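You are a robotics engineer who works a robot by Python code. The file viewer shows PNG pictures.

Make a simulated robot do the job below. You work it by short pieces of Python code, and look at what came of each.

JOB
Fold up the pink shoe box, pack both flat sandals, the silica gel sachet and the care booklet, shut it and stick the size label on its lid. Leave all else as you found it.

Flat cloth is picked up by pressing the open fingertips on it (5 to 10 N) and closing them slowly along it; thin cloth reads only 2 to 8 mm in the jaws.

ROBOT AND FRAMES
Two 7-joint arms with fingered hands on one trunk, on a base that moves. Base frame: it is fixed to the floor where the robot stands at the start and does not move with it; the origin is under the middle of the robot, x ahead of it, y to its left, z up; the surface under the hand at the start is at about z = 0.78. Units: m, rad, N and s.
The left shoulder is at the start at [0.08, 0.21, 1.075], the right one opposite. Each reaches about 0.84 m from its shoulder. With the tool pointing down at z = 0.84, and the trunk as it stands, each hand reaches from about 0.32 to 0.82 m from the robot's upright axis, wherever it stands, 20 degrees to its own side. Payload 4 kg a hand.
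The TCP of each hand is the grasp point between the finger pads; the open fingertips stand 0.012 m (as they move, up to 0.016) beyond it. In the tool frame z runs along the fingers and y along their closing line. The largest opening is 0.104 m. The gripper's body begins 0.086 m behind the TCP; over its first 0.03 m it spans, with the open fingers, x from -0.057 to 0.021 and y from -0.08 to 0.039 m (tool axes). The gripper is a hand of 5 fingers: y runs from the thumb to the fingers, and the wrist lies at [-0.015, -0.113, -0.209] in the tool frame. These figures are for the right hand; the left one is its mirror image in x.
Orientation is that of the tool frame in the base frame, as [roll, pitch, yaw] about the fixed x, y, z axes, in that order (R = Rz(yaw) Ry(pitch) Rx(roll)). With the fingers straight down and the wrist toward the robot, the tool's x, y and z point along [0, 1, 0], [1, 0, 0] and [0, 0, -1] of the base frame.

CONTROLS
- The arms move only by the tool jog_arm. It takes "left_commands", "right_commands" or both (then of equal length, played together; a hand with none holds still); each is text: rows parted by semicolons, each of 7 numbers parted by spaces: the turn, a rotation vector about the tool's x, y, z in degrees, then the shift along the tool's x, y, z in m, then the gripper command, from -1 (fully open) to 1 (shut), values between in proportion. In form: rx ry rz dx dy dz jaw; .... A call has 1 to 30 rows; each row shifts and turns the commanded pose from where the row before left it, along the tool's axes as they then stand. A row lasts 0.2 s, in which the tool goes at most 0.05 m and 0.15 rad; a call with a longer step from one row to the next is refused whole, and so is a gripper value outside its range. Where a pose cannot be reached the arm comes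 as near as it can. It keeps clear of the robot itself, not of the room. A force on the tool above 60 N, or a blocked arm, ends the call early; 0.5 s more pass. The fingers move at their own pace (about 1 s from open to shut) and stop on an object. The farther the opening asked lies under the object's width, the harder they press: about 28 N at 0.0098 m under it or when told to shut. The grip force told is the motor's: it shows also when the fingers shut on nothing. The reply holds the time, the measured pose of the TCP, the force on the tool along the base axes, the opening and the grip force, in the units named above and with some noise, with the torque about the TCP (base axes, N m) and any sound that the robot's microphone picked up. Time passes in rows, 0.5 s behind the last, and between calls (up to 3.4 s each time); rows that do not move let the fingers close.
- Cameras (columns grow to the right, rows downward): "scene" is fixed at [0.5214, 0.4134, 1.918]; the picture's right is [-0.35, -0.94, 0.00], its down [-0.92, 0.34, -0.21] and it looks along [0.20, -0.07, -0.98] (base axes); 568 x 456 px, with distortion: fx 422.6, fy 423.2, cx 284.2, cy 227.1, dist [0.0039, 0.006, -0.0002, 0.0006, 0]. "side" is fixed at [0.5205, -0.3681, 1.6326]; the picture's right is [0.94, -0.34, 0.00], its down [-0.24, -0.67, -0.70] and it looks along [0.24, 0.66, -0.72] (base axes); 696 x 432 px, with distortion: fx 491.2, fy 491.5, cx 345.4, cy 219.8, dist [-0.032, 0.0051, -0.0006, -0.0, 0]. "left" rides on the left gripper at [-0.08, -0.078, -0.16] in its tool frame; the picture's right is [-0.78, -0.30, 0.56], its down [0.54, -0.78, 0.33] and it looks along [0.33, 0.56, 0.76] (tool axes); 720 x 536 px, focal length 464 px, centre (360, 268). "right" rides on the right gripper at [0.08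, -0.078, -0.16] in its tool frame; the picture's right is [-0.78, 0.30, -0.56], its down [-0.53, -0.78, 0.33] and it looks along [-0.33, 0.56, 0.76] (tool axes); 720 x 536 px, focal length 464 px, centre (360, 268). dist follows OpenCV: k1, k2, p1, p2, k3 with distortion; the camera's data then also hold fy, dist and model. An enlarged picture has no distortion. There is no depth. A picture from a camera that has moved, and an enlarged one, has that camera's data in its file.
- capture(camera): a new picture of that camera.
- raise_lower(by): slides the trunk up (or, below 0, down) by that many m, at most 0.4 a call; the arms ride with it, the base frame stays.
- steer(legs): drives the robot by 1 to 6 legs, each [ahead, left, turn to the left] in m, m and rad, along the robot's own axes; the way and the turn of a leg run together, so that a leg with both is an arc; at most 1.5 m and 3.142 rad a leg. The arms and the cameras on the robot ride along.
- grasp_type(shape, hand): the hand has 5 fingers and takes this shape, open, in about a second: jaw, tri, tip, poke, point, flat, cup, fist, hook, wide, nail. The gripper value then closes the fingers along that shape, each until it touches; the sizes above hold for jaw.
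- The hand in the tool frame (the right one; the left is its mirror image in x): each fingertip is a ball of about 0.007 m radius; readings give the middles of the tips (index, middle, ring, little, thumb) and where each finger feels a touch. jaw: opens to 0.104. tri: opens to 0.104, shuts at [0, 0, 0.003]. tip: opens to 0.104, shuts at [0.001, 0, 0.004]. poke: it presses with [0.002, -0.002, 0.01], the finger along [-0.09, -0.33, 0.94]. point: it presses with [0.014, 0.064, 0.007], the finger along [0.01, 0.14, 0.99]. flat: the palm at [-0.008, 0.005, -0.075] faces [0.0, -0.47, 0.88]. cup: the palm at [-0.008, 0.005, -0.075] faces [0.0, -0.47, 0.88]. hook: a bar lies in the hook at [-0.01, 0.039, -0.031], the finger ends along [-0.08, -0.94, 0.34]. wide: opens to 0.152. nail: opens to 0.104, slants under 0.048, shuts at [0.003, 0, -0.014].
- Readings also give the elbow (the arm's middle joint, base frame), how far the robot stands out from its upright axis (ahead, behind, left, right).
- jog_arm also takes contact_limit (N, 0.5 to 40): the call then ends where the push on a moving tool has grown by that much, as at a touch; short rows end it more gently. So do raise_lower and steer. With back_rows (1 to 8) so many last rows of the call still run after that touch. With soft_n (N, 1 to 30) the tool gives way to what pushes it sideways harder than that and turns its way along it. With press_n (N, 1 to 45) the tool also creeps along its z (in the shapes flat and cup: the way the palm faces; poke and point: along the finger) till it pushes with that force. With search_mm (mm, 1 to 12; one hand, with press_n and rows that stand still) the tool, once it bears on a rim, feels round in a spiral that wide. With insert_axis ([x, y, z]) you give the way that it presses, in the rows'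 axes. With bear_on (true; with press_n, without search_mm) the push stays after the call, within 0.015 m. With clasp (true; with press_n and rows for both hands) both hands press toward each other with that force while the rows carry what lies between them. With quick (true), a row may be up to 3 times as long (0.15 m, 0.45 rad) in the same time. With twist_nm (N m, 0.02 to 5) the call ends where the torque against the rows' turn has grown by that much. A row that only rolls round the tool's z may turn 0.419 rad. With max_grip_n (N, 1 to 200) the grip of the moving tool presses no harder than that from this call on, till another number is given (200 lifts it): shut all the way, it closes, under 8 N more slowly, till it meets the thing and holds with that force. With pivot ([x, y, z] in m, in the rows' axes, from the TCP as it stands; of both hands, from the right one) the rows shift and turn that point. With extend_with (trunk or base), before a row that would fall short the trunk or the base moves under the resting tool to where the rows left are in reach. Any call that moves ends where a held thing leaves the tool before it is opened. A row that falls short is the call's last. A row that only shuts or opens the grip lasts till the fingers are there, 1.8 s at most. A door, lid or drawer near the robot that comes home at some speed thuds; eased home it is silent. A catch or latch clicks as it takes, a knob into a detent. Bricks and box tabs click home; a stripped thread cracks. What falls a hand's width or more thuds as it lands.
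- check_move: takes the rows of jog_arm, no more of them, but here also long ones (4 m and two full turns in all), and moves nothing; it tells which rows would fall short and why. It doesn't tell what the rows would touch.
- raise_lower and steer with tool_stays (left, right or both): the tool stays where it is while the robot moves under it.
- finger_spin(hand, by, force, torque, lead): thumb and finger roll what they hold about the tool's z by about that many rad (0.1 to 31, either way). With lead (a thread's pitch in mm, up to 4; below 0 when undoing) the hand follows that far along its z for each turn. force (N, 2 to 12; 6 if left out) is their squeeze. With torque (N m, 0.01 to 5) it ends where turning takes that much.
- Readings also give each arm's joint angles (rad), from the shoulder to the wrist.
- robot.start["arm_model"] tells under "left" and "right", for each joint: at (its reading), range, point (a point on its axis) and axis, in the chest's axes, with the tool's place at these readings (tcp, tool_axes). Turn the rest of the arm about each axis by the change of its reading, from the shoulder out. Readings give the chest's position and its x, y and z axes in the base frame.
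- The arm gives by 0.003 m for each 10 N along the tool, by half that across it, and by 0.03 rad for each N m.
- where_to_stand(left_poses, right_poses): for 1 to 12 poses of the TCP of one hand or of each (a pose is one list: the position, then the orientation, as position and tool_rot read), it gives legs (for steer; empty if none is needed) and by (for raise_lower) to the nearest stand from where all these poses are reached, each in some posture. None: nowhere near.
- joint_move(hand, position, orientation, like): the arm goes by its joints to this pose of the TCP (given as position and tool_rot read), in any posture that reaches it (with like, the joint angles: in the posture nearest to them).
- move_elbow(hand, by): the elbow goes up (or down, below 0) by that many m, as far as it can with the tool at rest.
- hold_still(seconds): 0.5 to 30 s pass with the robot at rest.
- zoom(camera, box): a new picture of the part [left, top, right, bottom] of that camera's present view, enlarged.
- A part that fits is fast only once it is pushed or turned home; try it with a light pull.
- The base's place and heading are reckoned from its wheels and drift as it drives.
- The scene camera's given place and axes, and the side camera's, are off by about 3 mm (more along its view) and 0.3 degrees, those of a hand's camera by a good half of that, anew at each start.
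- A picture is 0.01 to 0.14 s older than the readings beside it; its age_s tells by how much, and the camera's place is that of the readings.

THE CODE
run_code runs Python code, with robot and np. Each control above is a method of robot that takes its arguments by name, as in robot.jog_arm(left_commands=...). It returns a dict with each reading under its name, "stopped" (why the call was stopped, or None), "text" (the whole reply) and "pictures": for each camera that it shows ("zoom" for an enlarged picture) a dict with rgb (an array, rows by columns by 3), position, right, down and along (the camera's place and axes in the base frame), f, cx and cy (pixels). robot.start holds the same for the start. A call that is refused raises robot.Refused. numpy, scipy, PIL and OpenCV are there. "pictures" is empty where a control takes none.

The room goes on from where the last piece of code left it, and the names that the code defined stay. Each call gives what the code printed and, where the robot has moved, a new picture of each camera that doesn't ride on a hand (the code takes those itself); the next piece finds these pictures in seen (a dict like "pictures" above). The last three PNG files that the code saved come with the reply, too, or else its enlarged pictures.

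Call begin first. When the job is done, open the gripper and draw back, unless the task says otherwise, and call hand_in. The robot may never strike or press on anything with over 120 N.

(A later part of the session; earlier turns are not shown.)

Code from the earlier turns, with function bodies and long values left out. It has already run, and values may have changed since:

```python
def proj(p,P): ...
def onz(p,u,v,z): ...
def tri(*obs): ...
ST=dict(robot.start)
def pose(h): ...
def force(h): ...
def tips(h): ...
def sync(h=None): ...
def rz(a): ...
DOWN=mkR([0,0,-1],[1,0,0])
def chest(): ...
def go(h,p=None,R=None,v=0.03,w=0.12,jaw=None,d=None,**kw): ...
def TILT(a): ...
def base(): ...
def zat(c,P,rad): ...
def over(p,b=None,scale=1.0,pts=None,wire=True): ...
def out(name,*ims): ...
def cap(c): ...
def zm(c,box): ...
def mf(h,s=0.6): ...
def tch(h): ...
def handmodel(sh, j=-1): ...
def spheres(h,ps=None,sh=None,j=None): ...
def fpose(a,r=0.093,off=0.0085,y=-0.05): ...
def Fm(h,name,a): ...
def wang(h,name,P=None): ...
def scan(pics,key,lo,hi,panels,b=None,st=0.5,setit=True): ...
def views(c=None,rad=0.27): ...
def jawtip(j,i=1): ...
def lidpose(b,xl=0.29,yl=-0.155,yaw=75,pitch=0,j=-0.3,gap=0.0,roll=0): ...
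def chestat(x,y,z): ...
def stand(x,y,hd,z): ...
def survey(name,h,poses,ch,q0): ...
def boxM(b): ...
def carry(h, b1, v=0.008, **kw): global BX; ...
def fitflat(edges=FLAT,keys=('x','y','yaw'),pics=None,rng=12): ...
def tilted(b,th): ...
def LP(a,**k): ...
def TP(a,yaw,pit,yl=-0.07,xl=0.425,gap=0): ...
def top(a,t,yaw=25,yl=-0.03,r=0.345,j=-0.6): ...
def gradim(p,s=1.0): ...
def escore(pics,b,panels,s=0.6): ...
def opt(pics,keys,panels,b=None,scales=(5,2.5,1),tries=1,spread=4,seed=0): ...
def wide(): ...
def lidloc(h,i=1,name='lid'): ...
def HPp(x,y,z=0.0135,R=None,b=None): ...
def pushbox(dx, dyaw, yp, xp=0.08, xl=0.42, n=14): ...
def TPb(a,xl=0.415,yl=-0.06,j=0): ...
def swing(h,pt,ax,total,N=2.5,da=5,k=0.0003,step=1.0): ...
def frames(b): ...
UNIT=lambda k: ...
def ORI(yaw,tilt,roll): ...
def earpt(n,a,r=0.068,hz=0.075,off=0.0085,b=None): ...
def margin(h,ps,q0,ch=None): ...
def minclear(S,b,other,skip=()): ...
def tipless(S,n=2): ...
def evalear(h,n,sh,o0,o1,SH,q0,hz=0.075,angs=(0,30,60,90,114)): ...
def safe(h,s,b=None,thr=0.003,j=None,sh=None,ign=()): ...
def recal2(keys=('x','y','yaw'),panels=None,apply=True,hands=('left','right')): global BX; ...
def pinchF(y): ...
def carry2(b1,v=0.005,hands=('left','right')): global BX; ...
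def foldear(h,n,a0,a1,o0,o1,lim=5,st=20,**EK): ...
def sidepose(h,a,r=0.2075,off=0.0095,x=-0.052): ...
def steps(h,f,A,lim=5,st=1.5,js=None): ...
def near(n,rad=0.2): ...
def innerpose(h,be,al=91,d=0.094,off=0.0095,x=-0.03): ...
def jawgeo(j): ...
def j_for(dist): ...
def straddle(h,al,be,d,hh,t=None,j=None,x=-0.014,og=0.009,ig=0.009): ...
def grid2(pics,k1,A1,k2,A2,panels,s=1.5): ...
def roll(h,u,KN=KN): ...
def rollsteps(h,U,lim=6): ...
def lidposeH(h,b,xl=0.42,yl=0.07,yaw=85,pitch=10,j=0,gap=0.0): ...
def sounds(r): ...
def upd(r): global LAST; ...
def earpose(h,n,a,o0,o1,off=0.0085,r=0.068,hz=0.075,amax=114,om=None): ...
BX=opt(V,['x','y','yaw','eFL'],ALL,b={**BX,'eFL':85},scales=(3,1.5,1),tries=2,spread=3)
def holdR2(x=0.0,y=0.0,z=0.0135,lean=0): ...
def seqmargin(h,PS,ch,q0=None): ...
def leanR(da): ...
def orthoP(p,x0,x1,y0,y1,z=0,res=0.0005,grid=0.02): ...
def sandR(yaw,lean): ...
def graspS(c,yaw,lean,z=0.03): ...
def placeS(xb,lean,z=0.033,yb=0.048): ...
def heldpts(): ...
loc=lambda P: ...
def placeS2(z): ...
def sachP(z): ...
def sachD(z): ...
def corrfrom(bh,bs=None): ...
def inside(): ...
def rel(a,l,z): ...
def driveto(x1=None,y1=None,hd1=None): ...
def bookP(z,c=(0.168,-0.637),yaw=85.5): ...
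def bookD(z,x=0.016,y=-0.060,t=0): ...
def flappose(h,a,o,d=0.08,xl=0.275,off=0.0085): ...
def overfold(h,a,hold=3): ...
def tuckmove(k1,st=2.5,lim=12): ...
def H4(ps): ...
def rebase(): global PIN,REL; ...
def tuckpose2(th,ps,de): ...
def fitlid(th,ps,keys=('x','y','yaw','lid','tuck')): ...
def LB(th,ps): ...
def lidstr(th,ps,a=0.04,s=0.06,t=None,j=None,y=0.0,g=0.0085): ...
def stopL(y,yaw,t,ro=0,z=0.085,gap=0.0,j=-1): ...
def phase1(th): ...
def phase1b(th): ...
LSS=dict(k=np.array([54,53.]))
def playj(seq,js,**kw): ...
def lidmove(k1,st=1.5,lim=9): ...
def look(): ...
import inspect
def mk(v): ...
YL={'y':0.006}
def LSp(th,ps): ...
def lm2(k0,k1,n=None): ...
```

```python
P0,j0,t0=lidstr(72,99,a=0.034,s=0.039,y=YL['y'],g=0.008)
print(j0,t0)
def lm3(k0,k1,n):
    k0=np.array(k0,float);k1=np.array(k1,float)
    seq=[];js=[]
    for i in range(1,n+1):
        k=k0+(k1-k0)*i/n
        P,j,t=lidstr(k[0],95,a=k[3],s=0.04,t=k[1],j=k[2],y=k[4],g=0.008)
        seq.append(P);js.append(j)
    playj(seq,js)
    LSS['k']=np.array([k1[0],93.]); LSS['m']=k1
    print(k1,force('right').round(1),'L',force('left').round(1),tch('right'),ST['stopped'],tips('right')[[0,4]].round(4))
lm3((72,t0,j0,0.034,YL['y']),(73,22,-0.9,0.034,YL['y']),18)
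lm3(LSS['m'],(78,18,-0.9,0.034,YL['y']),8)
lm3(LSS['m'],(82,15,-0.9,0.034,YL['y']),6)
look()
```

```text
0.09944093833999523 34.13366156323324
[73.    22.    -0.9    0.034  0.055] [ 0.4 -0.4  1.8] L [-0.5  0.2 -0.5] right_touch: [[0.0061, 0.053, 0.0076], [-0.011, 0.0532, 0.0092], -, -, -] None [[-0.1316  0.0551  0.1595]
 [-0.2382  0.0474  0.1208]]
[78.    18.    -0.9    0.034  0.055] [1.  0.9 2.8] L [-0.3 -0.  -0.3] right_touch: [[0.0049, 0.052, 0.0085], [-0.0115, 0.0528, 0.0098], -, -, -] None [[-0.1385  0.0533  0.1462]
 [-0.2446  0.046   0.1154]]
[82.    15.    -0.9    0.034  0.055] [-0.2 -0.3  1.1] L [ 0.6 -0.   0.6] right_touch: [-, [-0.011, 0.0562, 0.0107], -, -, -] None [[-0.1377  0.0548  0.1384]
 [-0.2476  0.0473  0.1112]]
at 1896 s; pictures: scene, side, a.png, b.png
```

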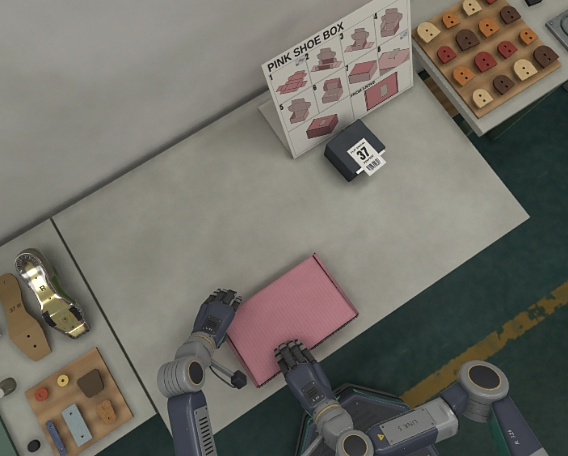

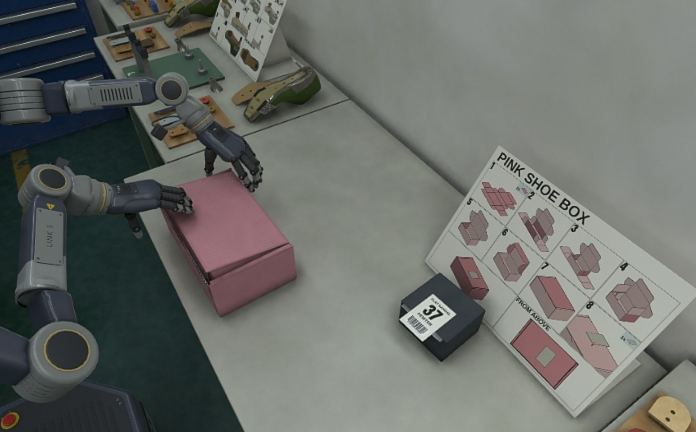

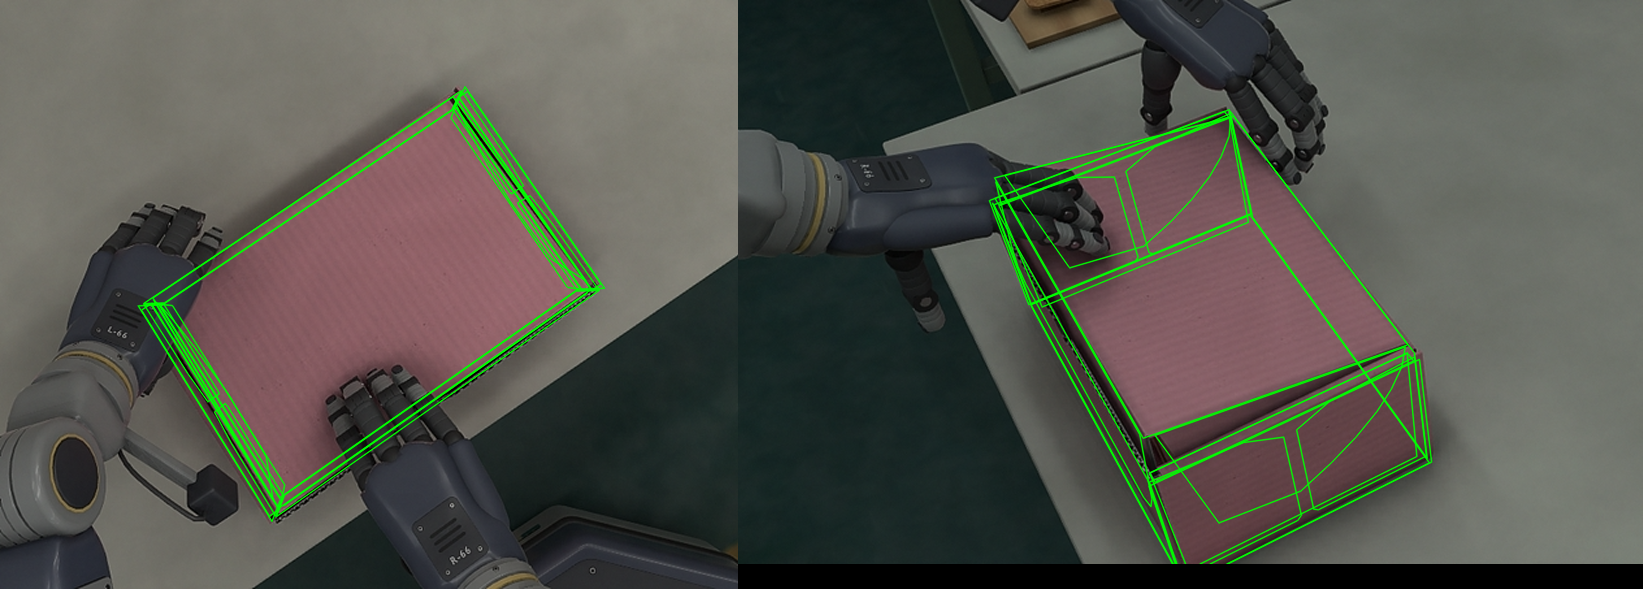

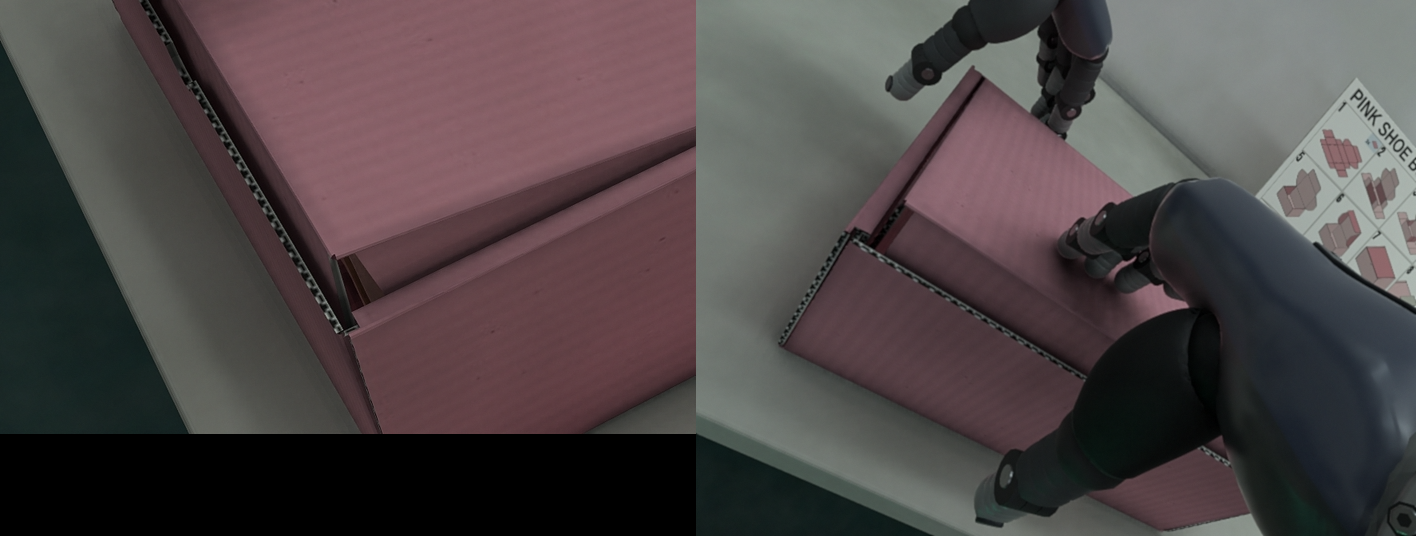

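```python
for th in (85,87.5,90):
    lm3(LSS['m'],(th,15,-0.9,0.034,YL['y']),4)
    f=mf('right'); print(f)
    if f[2]>6: break
look()
```

```text
[85.    15.    -0.9    0.034  0.055] [ 0.6 -0.3  1.6] L [ 0.7 -0.2  0. ] right_touch: [-, [-0.0115, 0.0583, 0.0118], -, -, -] None [[-0.1409  0.0536  0.1323]
 [-0.2507  0.0462  0.1051]]
[ 0.58 -0.24  1.47]
[87.5   15.    -0.9    0.034  0.055] [ 0.  -0.5  0.9] L [-0.1 -0.8 -0.4] right_touch: [-, [-0.0098, 0.057, 0.012], -, -, -] None [[-0.1411  0.0537  0.1257]
 [-0.2509  0.0462  0.0985]]
[ 0.17 -0.01  1.54]
[90.    15.    -0.9    0.034  0.055] [ 0.  -0.9  0.9] L [-0.4 -0.  -0.1] right_touch: [-, [-0.0096, 0.0576, 0.0121], -, -, -] None [[-0.1419  0.0544  0.1191]
 [-0.2518  0.0469  0.0919]]
[ 0.21 -0.05  0.36]
at 1901 s; pictures: scene, side, a.png, b.png
```

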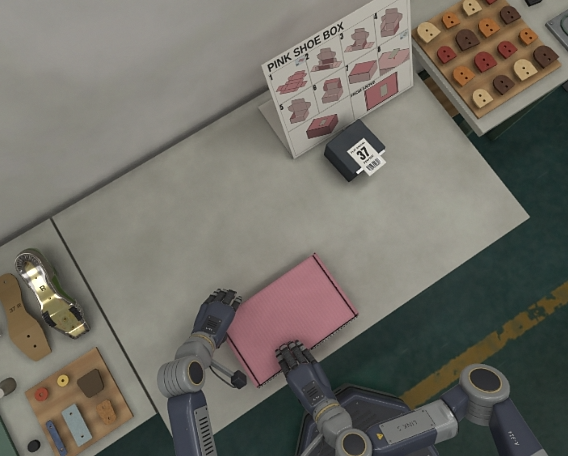

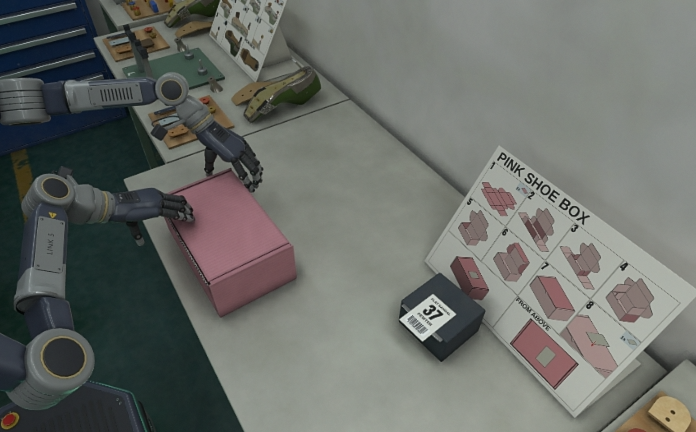

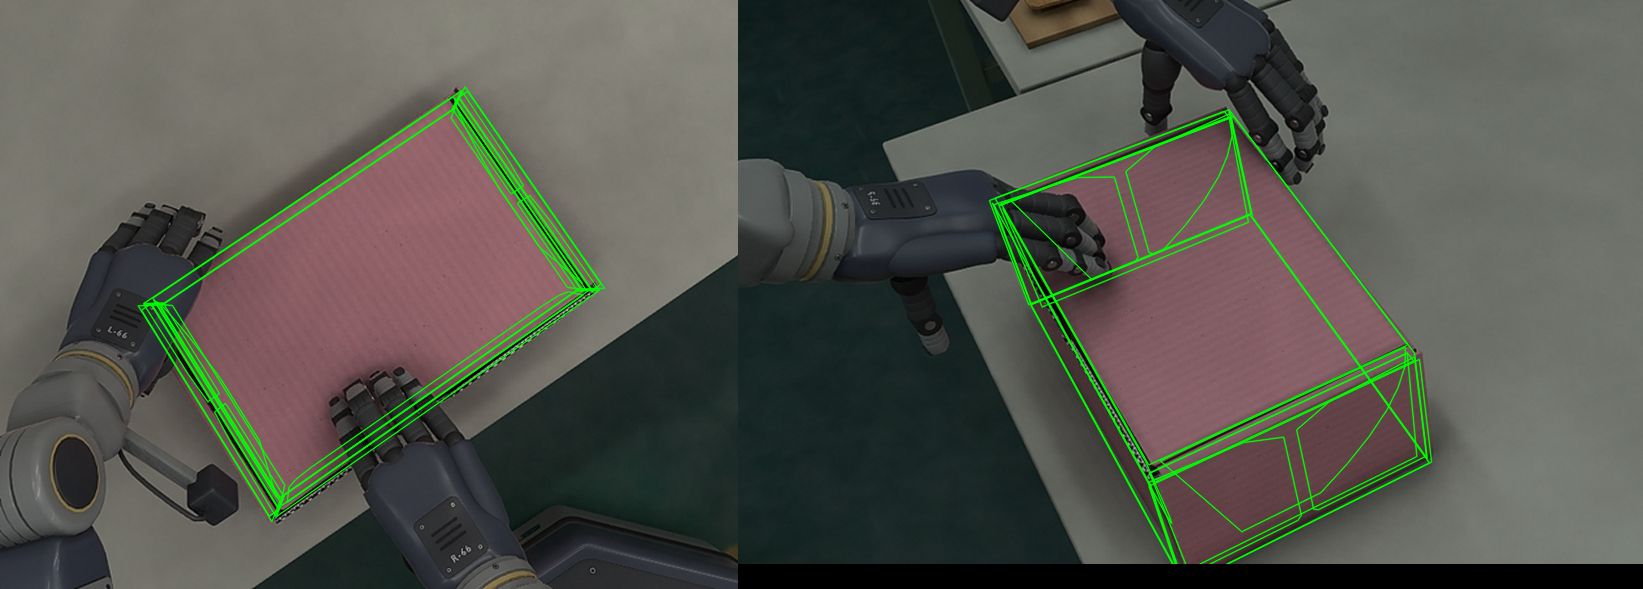

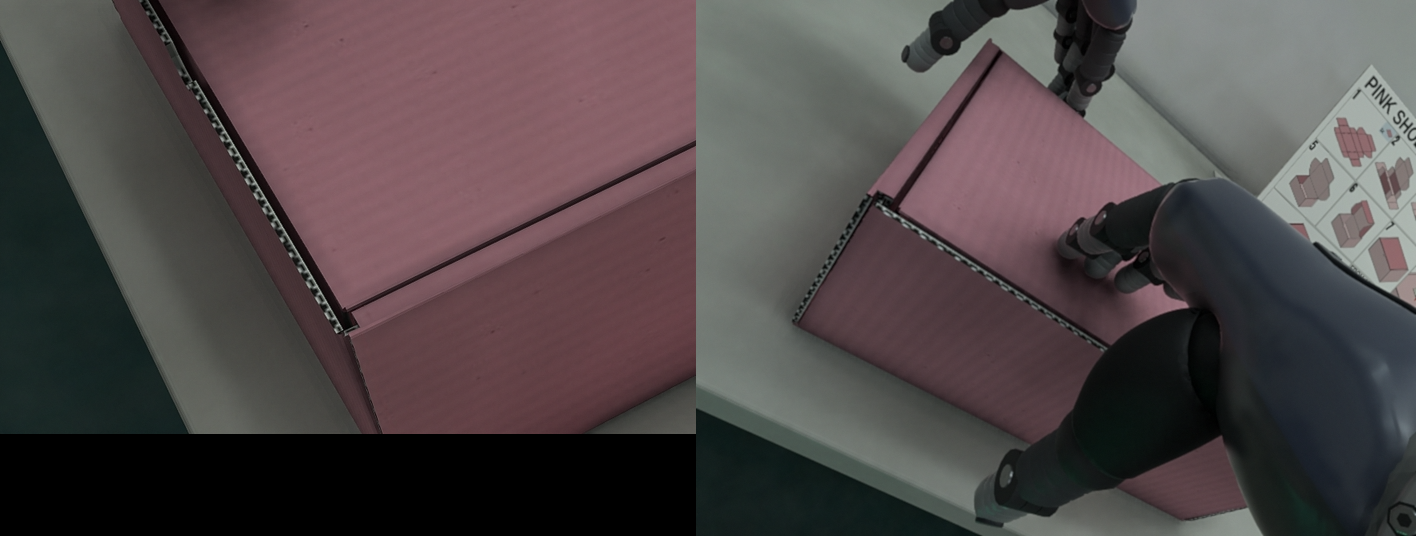

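```python
print([k for k in ST.keys() if 'sound' in k or 'hear' in k], ST.get('sound'))
lm3(LSS['m'],(91,15,-0.9,0.034,YL['y']),3); print(mf('right'),ST.get('sound'))
r=robot.hold_still(seconds=15); print(r['text'][-600:])
print(mf('right'),tips('right')[:2])
```

```text
['heard'] None
[91.    15.    -0.9    0.034  0.055] [-0.5  0.2  0.8] L [-0.2  0.4 -0.2] right_touch: [-, [-0.0099, 0.059, 0.0109], -, -, -] None [[-0.1426  0.0542  0.115 ]
 [-0.2525  0.0466  0.0878]]
[-0.18  0.31  1.39] None
ce: 0.1
right_shape: jaw
right_fingertips: [[0.0055, 0.0565, 0.003], [-0.0113, 0.0575, 0.0041], [-0.0277, 0.0549, 0.0008], [-0.0432, 0.0549, -0.0173], [0.0, -0.0568, 0.0019]]
right_touch: [-, [-0.0093, 0.0589, 0.0121], -, -, -]
right_joint angles: [0.278, 0.738, -1.456, 1.698, -0.099, -1.431, 1.234]
right_elbow: [0.2279, 0.0621, 0.9974]
trunk travel left (down, up): [-0.593, 0.247]
robot x, y, heading: [-0.079, 0.3048, 0.146]
stands out: [0.758, 0.27, 0.374, 0.347]
chest position: [-0.0763, 0.3082, 1.2183]
chest axes: [[0.9898, 0.1425, -0.003], [-0.1425, 0.9898, -0.0004], [0.003, 0.0008, 1.0]]
[-0.16  0.12  0.87] [[-0.1426  0.0542  0.1146]
 [-0.141   0.0374  0.1137]]
at 1918 s; pictures: scene, side
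```

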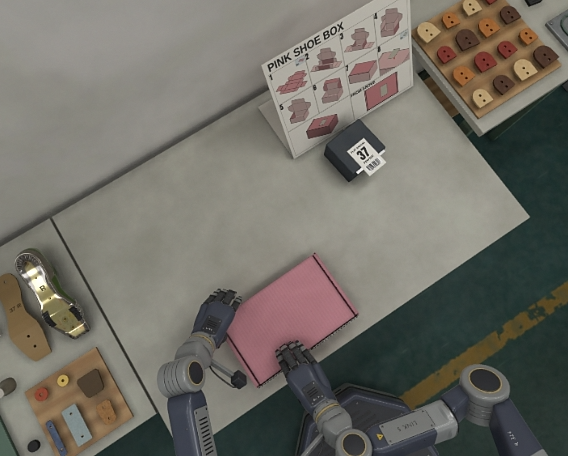

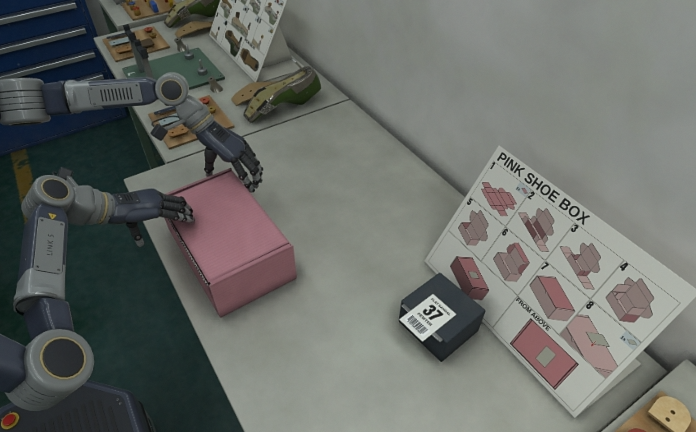

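```python
print(ST.get('heard'))
zA=zat('side',np.array([-0.15,-0.12,0.11]),0.07)
go('right',d=np.array([0,0,0.012]),v=0.004)
print(force('right'),tch('right'))
go('right',d=np.array([0,0,0.05]),v=0.02)
go('left',d=np.array([0.012,0.012,0.0]),v=0.01)
go('left',d=np.array([0.0,0.02,0.09]),v=0.03)
robot.hold_still(seconds=5)
zB=zat('side',np.array([-0.15,-0.12,0.11]),0.07)
out('a',zA['rgb'],zB['rgb'])
out('b',cap('left')['rgb'],cap('right')['rgb'])
```

```text
click, click
right p [-0.1978  0.047   0.1173] err [-0.8 -1.3 -0.5] 0.7deg F [ 0.2 -0.5 -0.2] gap 0.0965 gf 0.1 q [ 0.27  0.77 -1.45  1.72 -0.07 -1.46  1.23]
[ 0.2103 -0.5438 -0.2   ] None
right p [-0.1959  0.049   0.1663] err [ 1.1  0.7 -1.5] 0.9deg F [0.5 0.5 0.8] gap 0.0965 gf 0.1 q [ 0.21  0.85 -1.33  1.78  0.02 -1.58  1.17]
left p [-0.003   0.1308  0.0953] err [-0.9 -3.  -1. ] 0.2deg F [-1.2  0.1  0.9] gap 0.0982 gf 0.1 q [ 0.25  1.2  -1.06  0.54  1.43 -1.02 -0.86]
left p [-0.0016  0.1515  0.1847] err [ 0.6 -2.3 -1.6] 0.2deg F [-0.8  1.1  0.3] gap 0.0982 gf 0.0 q [ 0.33  1.32 -1.06  0.66  1.44 -1.18 -0.76]
at 1928 s; pictures: scene, side, a.png, b.png
```

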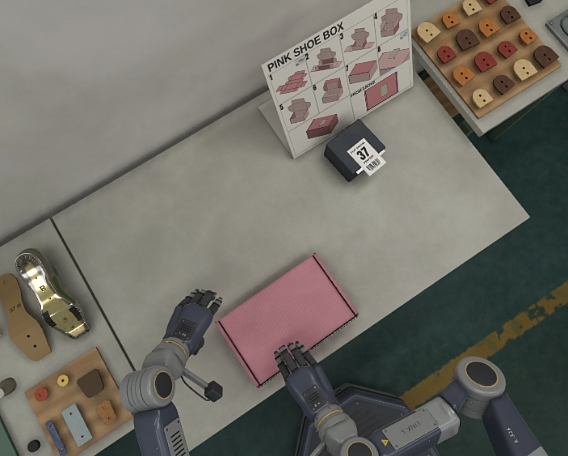

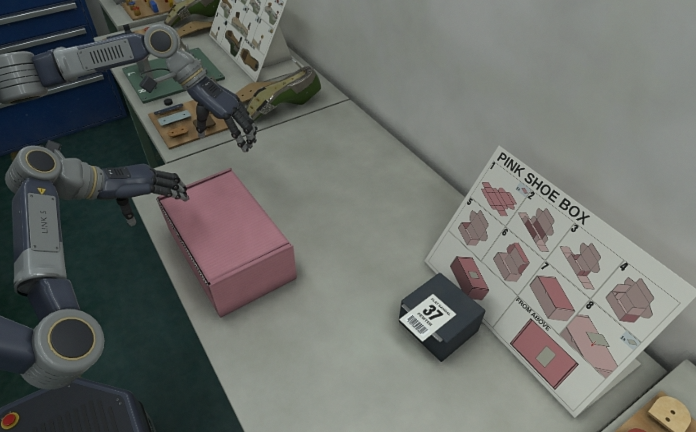

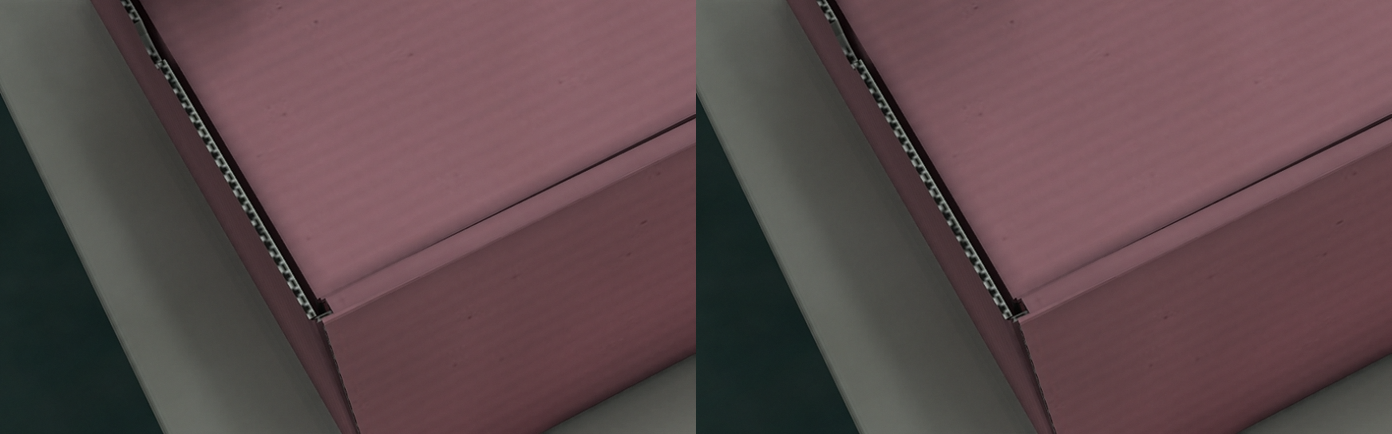

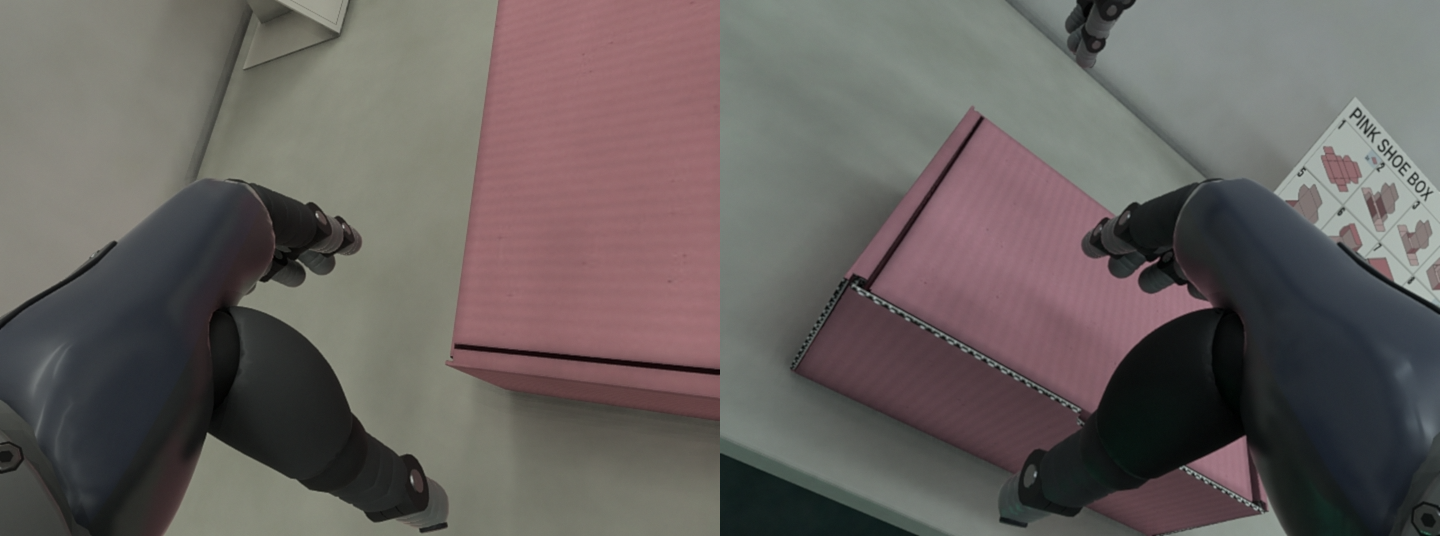

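```python
print(base(),chest())
go('left',rel(0.36,0.34,0.26),DOWN,v=0.04)
go('right',d=np.array([0,0,0.06]),v=0.03)
go('right',rel(0.36,-0.30,0.26),DOWN,v=0.04)
V=views(np.array([-0.089,-0.005,0.08]),0.2)
BX.update(lid=90.5,tuck=90)
out('a',*[v['rgb'] for v in V])
L1=zat('scene',np.array([0.17,-0.41,0.07]),0.11);L2=zat('side',np.array([0.17,-0.41,0.05]),0.11)
out('b',L1['rgb'],L2['rgb'])
C1=robot.zoom(camera='side',box=[500,270,680,400])['pictures']['zoom']['rgb']; C2=robot.zoom(camera='scene',box=[330,10,430,120])['pictures']['zoom']['rgb']
out('c',C1,C2)
```

```text
(np.float64(-0.6967107373885664), np.float64(0.0350091553167127), np.float64(-0.02538004174369826)) (array([-0.693 ,  0.038 ,  0.4381]), array([[ 0.9996,  0.0284,  0.0034],
       [-0.0284,  0.9996,  0.0003],
       [-0.0034, -0.0005,  1.    ]]))
left p [-0.3289  0.364   0.2626] err [-0.7 -1.8  2.6] 0.2deg F [ 0.3 -0.9 -0.6] gap 0.0982 gf 0.0 q [ 1.66  1.06 -1.09  2.27  1.15 -1.65  0.36]
right p [-0.1958  0.048   0.2276] err [ 1.2 -0.3 -0.2] 0.8deg F [-0.  -0.1 -0.7] gap 0.0965 gf 0.0 q [ 0.15  0.98 -1.2   1.82  0.14 -1.71  1.11]
right p [-0.3434 -0.2759  0.2619] err [ 1.1 -1.9  1.9] 1.0deg F [ 0.  -0.4 -0.6] gap 0.0965 gf 0.0 q [ 1.51  1.01 -1.06  2.3   1.09 -1.74  0.41]
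at 1934 s; pictures: scene, side, a.png, b.png, c.png
```

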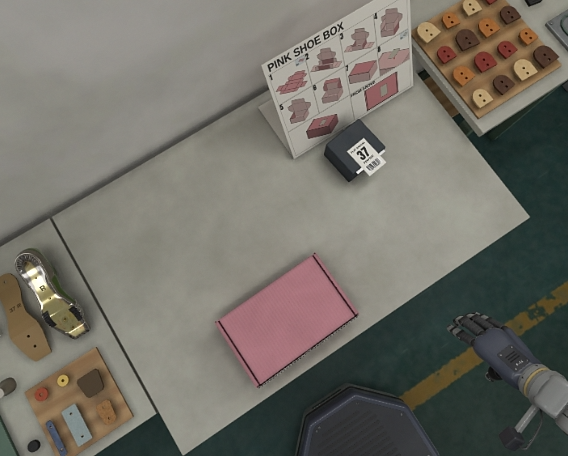

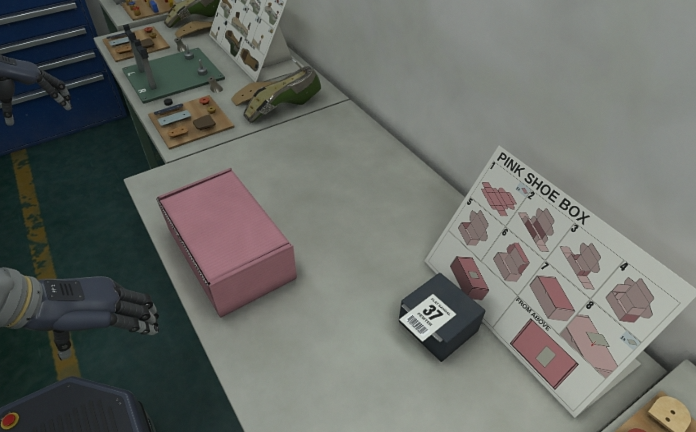

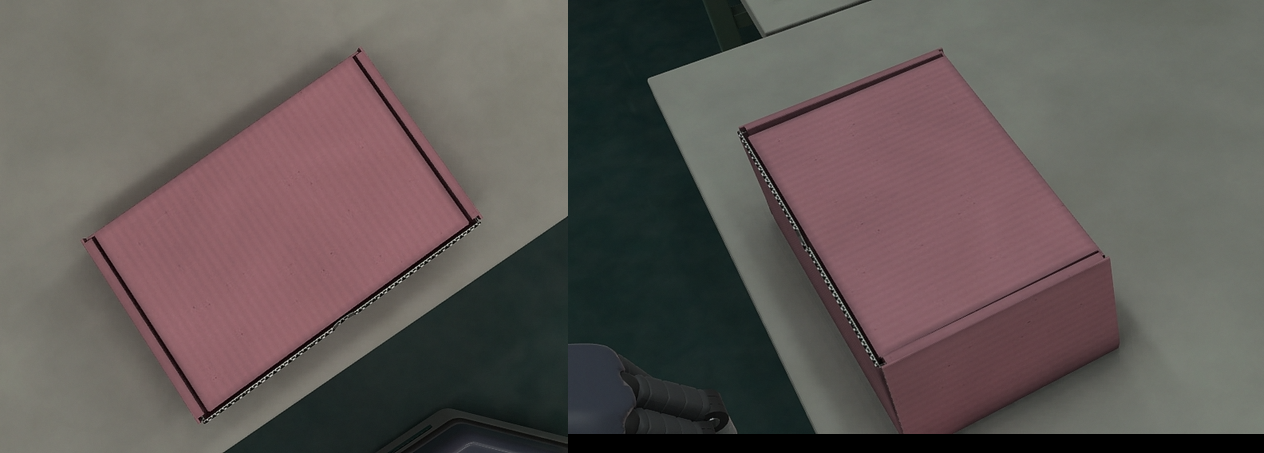

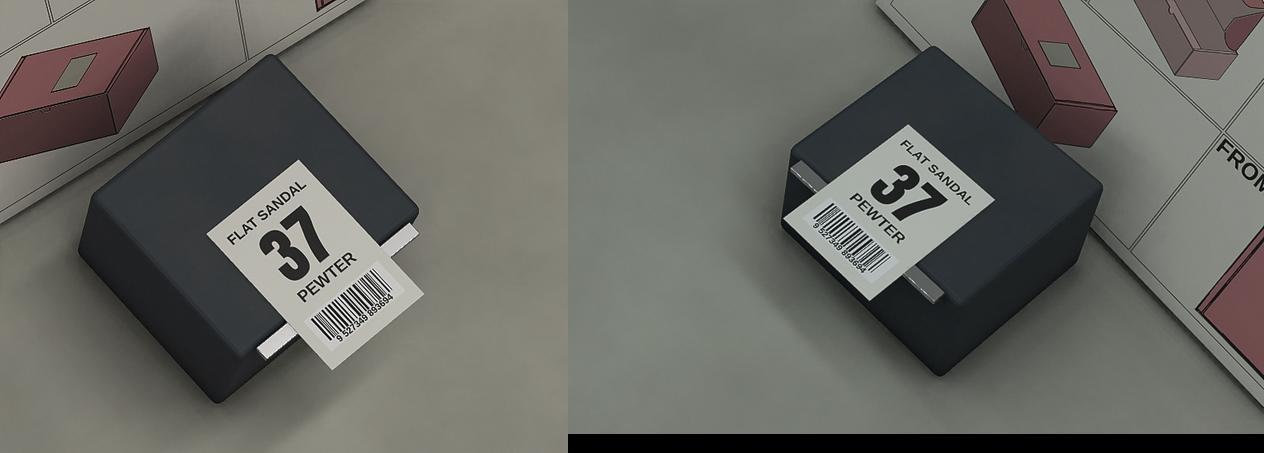

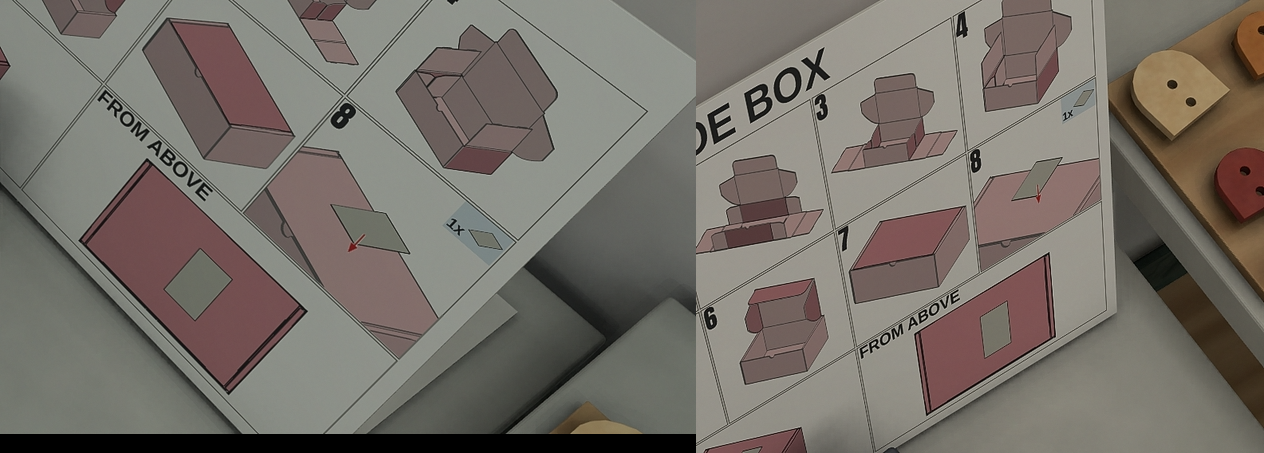

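```python
LC={}
for n,a,b_ in [('TL',(207,234),(340,124)),('TR',(298,160),(426,199)),('BR',(424,293),(302,302)),('BL',(332,370),(216,221)),
 ('barLf',(268,359),(222,170)),('barLb',(257,348),(233,160)),('barRf',(418,235),(366,304)),('barRb',(411,224),(376,294)),
 ('dBL',(92,198),(364,46)),('dBR',(270,55),(534,187)),('dFR',(418,210),(392,308)),('dFL',(240,358),(223,150))]:
    P,e=tri((L1,)+a,(L2,)+b_); LC[n]=P; print(n,P,np.round(e[0],4))
print('bottomFL',onz(L1,218,404,0),'bottomBL',onz(L1,78,250,0),'bottom FR',onz(L2,372,377,0),'botFL',onz(L2,213,225,0))
print(np.linalg.norm(LC['TL']-LC['TR']),np.linalg.norm(LC['TL']-LC['BL']),np.degrees(np.arctan2(*(LC['TL']+LC['TR']-LC['BL']-LC['BR'])[[1,0]])))
for n,a,b_ in [('lidBL',(96,237),(375,55)),('lidBR',(353,57),(530,250)),('lidFR',(469,220),(315,355)),('lidFL',(209,410),(181,139))]:
    P,e=tri((V[0],)+a,(V[1],)+b_); LC[n]=P; print(n,P,np.round(e[0],4))
```

```text
TL [ 0.1895 -0.374   0.0751] 0.0005
TR [ 0.1969 -0.433   0.075 ] 0.0005
BR [ 0.1083 -0.445   0.0734] 0.0004
BL [ 0.1008 -0.3857  0.0724] 0.0005
barLf [ 0.1217 -0.363   0.0727] 0.0003
barLb [ 0.1292 -0.3616  0.0737] 0.0006
barRf [ 0.1347 -0.4613  0.0708] 0.0007
barRb [ 0.1408 -0.4606  0.0735] 0.0009
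dBL [ 0.236  -0.3388  0.0713] 0.0003
dBR [ 0.2509 -0.4551  0.0707] 0.0004
dFR [ 0.1451 -0.4692  0.0694] 0.0003
dFL [ 0.1299 -0.3526  0.0713] 0.0005
bottomFL [ 0.1295 -0.3527  0.    ] bottomBL [ 0.2372 -0.3394  0.    ] bottom FR [ 0.1459 -0.4688 -0.    ] botFL [ 0.131  -0.3526  0.    ]
0.05946105410379898 0.08957038036970501 7.639672098165665
lidBL [-0.0058  0.1355  0.1099] 0.0012
lidBR [ 0.0037 -0.1361  0.109 ] 0.0008
lidFR [-0.1684 -0.1417  0.1072] 0.0008
lidFL [-0.179   0.1303  0.1019] 0.0003
at 1934 s; pictures: none, as the robot has not moved
```

```python
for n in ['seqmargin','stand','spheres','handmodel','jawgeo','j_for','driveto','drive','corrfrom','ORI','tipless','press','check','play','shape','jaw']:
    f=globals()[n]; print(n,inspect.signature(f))
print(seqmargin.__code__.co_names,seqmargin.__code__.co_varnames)
print([ (j,jawgeo(j)) for j in (0.4,0.6,0.8,1.0)])
LY=7.6
ex=np.array([np.cos(np.radians(LY)),np.sin(np.radians(LY)),0]); ey=np.array([-ex[1],ex[0],0])
LE=(LC['BL']+LC['BR'])/2; LE[2]=0.0735
for t in (60,65,70):
    Rp=rz(LY)@TILT(t)
    S=spheres('right',LE+0.012*ex,Rp,0.5) if False else None
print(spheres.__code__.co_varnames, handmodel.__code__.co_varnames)
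```

```text
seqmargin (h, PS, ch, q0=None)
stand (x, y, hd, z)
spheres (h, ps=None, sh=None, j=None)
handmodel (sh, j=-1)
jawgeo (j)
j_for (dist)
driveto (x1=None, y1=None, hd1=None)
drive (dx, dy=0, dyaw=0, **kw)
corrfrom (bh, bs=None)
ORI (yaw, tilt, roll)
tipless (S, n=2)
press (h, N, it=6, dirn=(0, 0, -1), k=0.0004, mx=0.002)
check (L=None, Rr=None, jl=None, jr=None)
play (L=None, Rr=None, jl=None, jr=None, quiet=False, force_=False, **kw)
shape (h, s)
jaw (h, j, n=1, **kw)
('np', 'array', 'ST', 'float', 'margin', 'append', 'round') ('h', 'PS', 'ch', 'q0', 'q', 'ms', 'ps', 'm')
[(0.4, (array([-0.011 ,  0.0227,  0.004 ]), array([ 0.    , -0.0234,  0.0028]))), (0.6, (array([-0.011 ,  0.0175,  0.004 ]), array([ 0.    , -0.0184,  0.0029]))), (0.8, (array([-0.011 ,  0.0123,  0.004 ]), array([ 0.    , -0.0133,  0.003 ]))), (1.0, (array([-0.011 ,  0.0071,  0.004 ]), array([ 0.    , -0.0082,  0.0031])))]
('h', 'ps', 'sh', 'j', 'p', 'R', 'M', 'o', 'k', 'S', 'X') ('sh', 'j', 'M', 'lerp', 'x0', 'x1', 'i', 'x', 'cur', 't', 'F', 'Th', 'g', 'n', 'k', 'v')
at 1934 s; pictures: none, as the robot has not moved
```

```python
S=spheres('right',(LE+0.012*ex,rz(LY)@TILT(65)),'jaw',0.5)
print(type(S), list(S.keys()) if isinstance(S,dict) else len(S))
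for t in (60,65,70):
    S=spheres('right',(LE+0.012*ex,rz(LY)@TILT(t)),'jaw',0.5)
    print(t,{k:round(float((v[:,2]-v[:,3]).min()),3) for k,v in S.items()})
LM=np.array([-0.0875,-0.003,0.108])
for t in (60,66):
  pick=[(LE-0.08*ex+[0,0,0.05],rz(LY)@TILT(t)),(LE+0.012*ex,rz(LY)@TILT(t)),(LE+[0,0,0.09],rz(LY)@TILT(t))]
  place=[(LM+[-0.033,0,0.07],rz(2)@TILT(t)),(LM+[-0.033,0,0.02],rz(2)@TILT(t)),(LM+[-0.12,0,0.02],rz(2)@TILT(t))]
  for st in [(-0.70,0.035,-1.5,0.44),(-0.70,-0.1,0,0.44),(-0.70,-0.1,0,0.30),(-0.70,-0.2,0,0.40),(-0.70,-0.2,0,0.30),(-0.78,0.035,0,0.44),(-0.78,0.1,0,0.35),(-0.78,-0.1,0,0.35),(-0.62,-0.2,0,0.35)]:
    print(t,st,seqmargin('right',pick,stand(*st)),seqmargin('right',place,stand(*st)))
```

```text
<class 'dict'> ['palm', 'wrist', 'cam', 'index', 'middle', 'ring', 'little', 'thumb']
60 {'palm': 0.073, 'wrist': 0.022, 'cam': 0.062, 'index': 0.082, 'middle': 0.082, 'ring': 0.084, 'little': 0.091, 'thumb': 0.047}
65 {'palm': 0.061, 'wrist': -0.005, 'cam': 0.045, 'index': 0.083, 'middle': 0.083, 'ring': 0.085, 'little': 0.091, 'thumb': 0.045}
70 {'palm': 0.049, 'wrist': -0.032, 'cam': 0.028, 'index': 0.084, 'middle': 0.084, 'ring': 0.086, 'little': 0.09, 'thumb': 0.043}
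60 (-0.7, 0.035, -1.5, 0.44) [ 0.04 -1.   -1.  ] [0.31 0.25 0.44]
60 (-0.7, -0.1, 0, 0.44) [ 0.74 -1.    0.35] [0.83 0.85 0.76]
60 (-0.7, -0.1, 0, 0.3) [0.88 0.48 0.81] [0.62 0.73 0.65]
60 (-0.7, -0.2, 0, 0.4) [1.03 0.03 0.7 ] [0.65 0.71 0.57]
60 (-0.7, -0.2, 0, 0.3) [1.21 0.64 0.94] [0.56 0.63 0.51]
60 (-0.78, 0.035, 0, 0.44) [-1 -1 -1] [1.26 1.02 1.12]
60 (-0.78, 0.1, 0, 0.35) [-1 -1 -1] [0.98 1.08 0.79]
60 (-0.78, -0.1, 0, 0.35) [ 0.55 -1.   -1.  ] [0.88 0.93 0.82]
60 (-0.62, -0.2, 0, 0.35) [0.83 0.98 1.26] [0.42 0.53 0.44]
66 (-0.7, 0.035, -1.5, 0.44) [-1 -1 -1] [0.24 0.18 0.43]
66 (-0.7, -0.1, 0, 0.44) [ 0.61 -1.    0.15] [0.82 0.81 0.72]
66 (-0.7, -0.1, 0, 0.3) [0.89 0.36 0.76] [0.67 0.76 0.7 ]
66 (-0.7, -0.2, 0, 0.4) [ 0.94 -1.    0.6 ] [0.65 0.66 0.56]
66 (-0.7, -0.2, 0, 0.3) [1.22 0.55 0.89] [0.57 0.64 0.54]
66 (-0.78, 0.035, 0, 0.44) [-1 -1 -1] [1.02 0.82 0.94]
66 (-0.78, 0.1, 0, 0.35) [-1 -1 -1] [1.03 1.15 0.85]
66 (-0.78, -0.1, 0, 0.35) [ 0.44 -1.   -1.  ] [0.89 0.92 0.83]
66 (-0.62, -0.2, 0, 0.35) [0.82 0.89 1.21] [0.44 0.54 0.45]
at 1934 s; pictures: none, as the robot has not moved
```

```python
driveto(-0.70,-0.17)
print(base())
r=robot.raise_lower(by=-0.13,tool_stays='both'); upd(r); sync('left'); sync('right')
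print(r['stopped'],chest()[0],pose('left')[0],pose('right')[0])
```

```text
base [-0.7039 -0.1706 -0.0304] None
(np.float64(-0.7038774556011385), np.float64(-0.1705804313603891), np.float64(-0.030380041743698297))
None [-0.6997 -0.1681  0.3118] [-0.3339  0.1586  0.2616] [-0.3448 -0.4786  0.2608]
at 1939 s; pictures: scene, side
```

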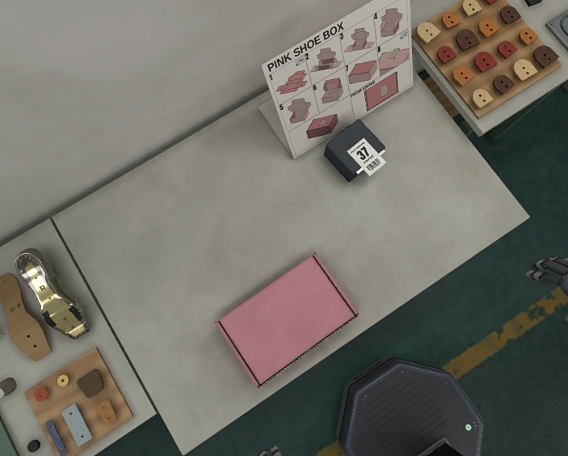

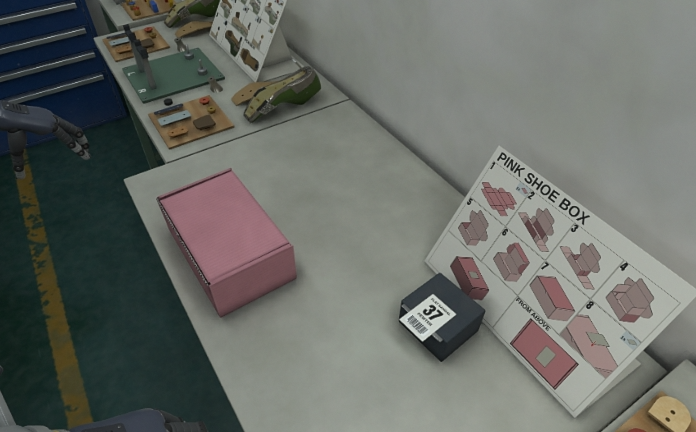

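```python
go('right',np.array([-0.15,-0.44,0.24]),rz(LY)@TILT(30),v=0.04,jaw=0.0)
go('right',LE-0.10*ex+np.array([0,0,0.09]),rz(LY)@TILT(45),v=0.03)
p1=cap('right')
im=p1['rgb'].copy()
import cv2
for n in ['TL','TR','BR','BL']:
    u=proj(p1,LC[n]); u=np.ravel(u); print(n,u)
    cv2.circle(im,(int(u[0]),int(u[1])),3,(0,255,0),-1)
out('a',im)
```

```text
right p [-0.148  -0.443   0.2408] err [ 2.  -3.   0.8] 0.2deg F [ 0.7 -0.2 -1.1] gap 0.051 gf 0.0 q [ 1.13  1.18 -1.01  1.96  0.87 -1.14  0.42]
right p [ 0.008  -0.4308  0.162 ] err [ 2.6 -2.2 -1.5] 0.4deg F [-0.5 -0.4  0.4] gap 0.0516 gf 0.0 q [ 0.84  0.95 -1.07  1.44  0.51 -0.48  0.33]
TL [213.785  302.2175]
TR [276.4284 339.0543]
BR [277.0643 403.6565]
BL [194.7368 361.6112]
at 1942 s; pictures: scene, side, a.png
```

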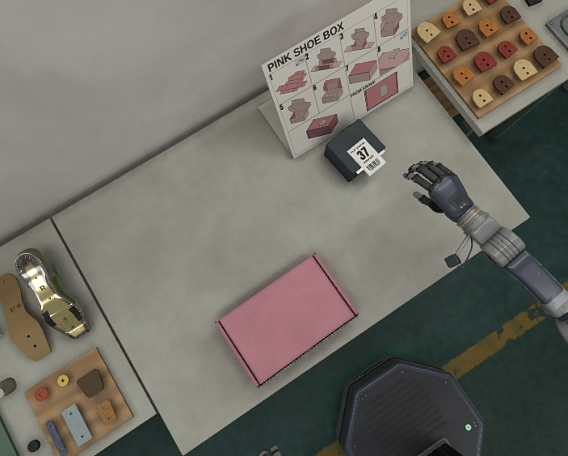

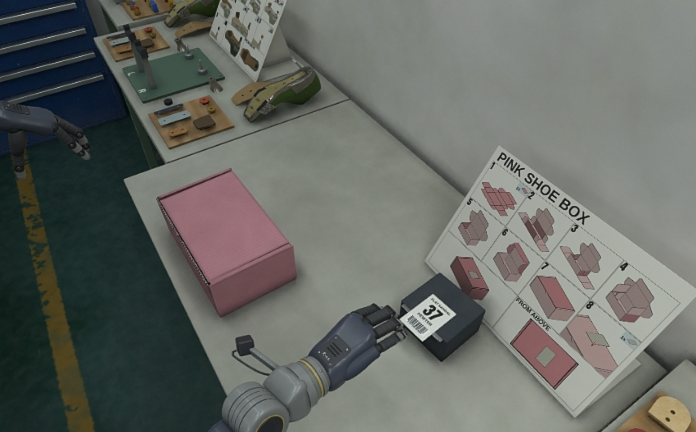

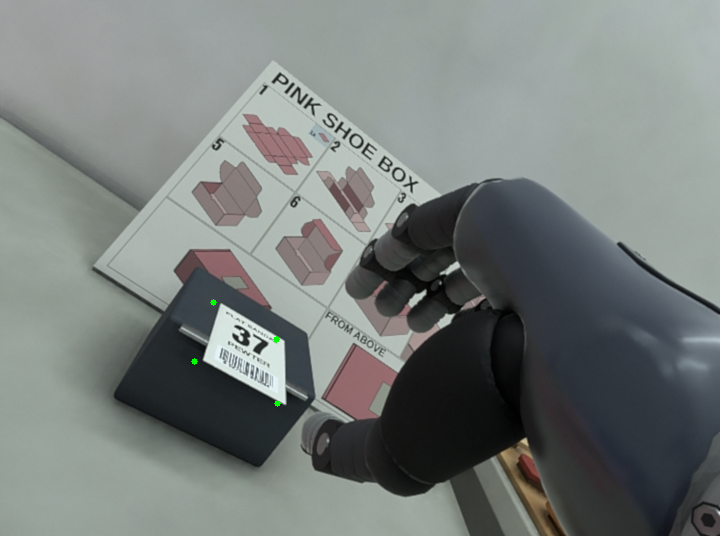

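```python
pz=zm('right',[150,260,350,420]) if 'zm' in globals() else None
print(pz['rgb'].shape)
go('left',np.array([-0.27,0.0,0.27]),rz(-15)@TILT(5),v=0.04)
pl=cap('left')
V=views(np.array([-0.089,-0.005,0.08]),0.2)
g=dict(BX); g.update(x=-0.089,y=-0.005,yaw=2,lid=91,tuck=90)
b=opt(V,['x','y','yaw'],['sL','sR','F','floor'],b=g,scales=(3,2,1,0.6))
out('a',pz['rgb']); out('b',over(pl,b),pl['rgb']); out('c',*[over(v,b) for v in V])
```

```text
(536, 720, 3)
left p [-0.268   0.0001  0.2693] err [ 2.   0.1 -0.7] 0.1deg F [ 0.   0.8 -1.2] gap 0.0982 gf 0.1 q [ 1.08  1.73 -0.92  2.06  1.5  -1.54  0.79]
opt {'x': -0.0869, 'y': -0.011, 'yaw': 2.0} [np.float64(5.43)]
at 1945 s; pictures: scene, side, a.png, b.png, c.png
```

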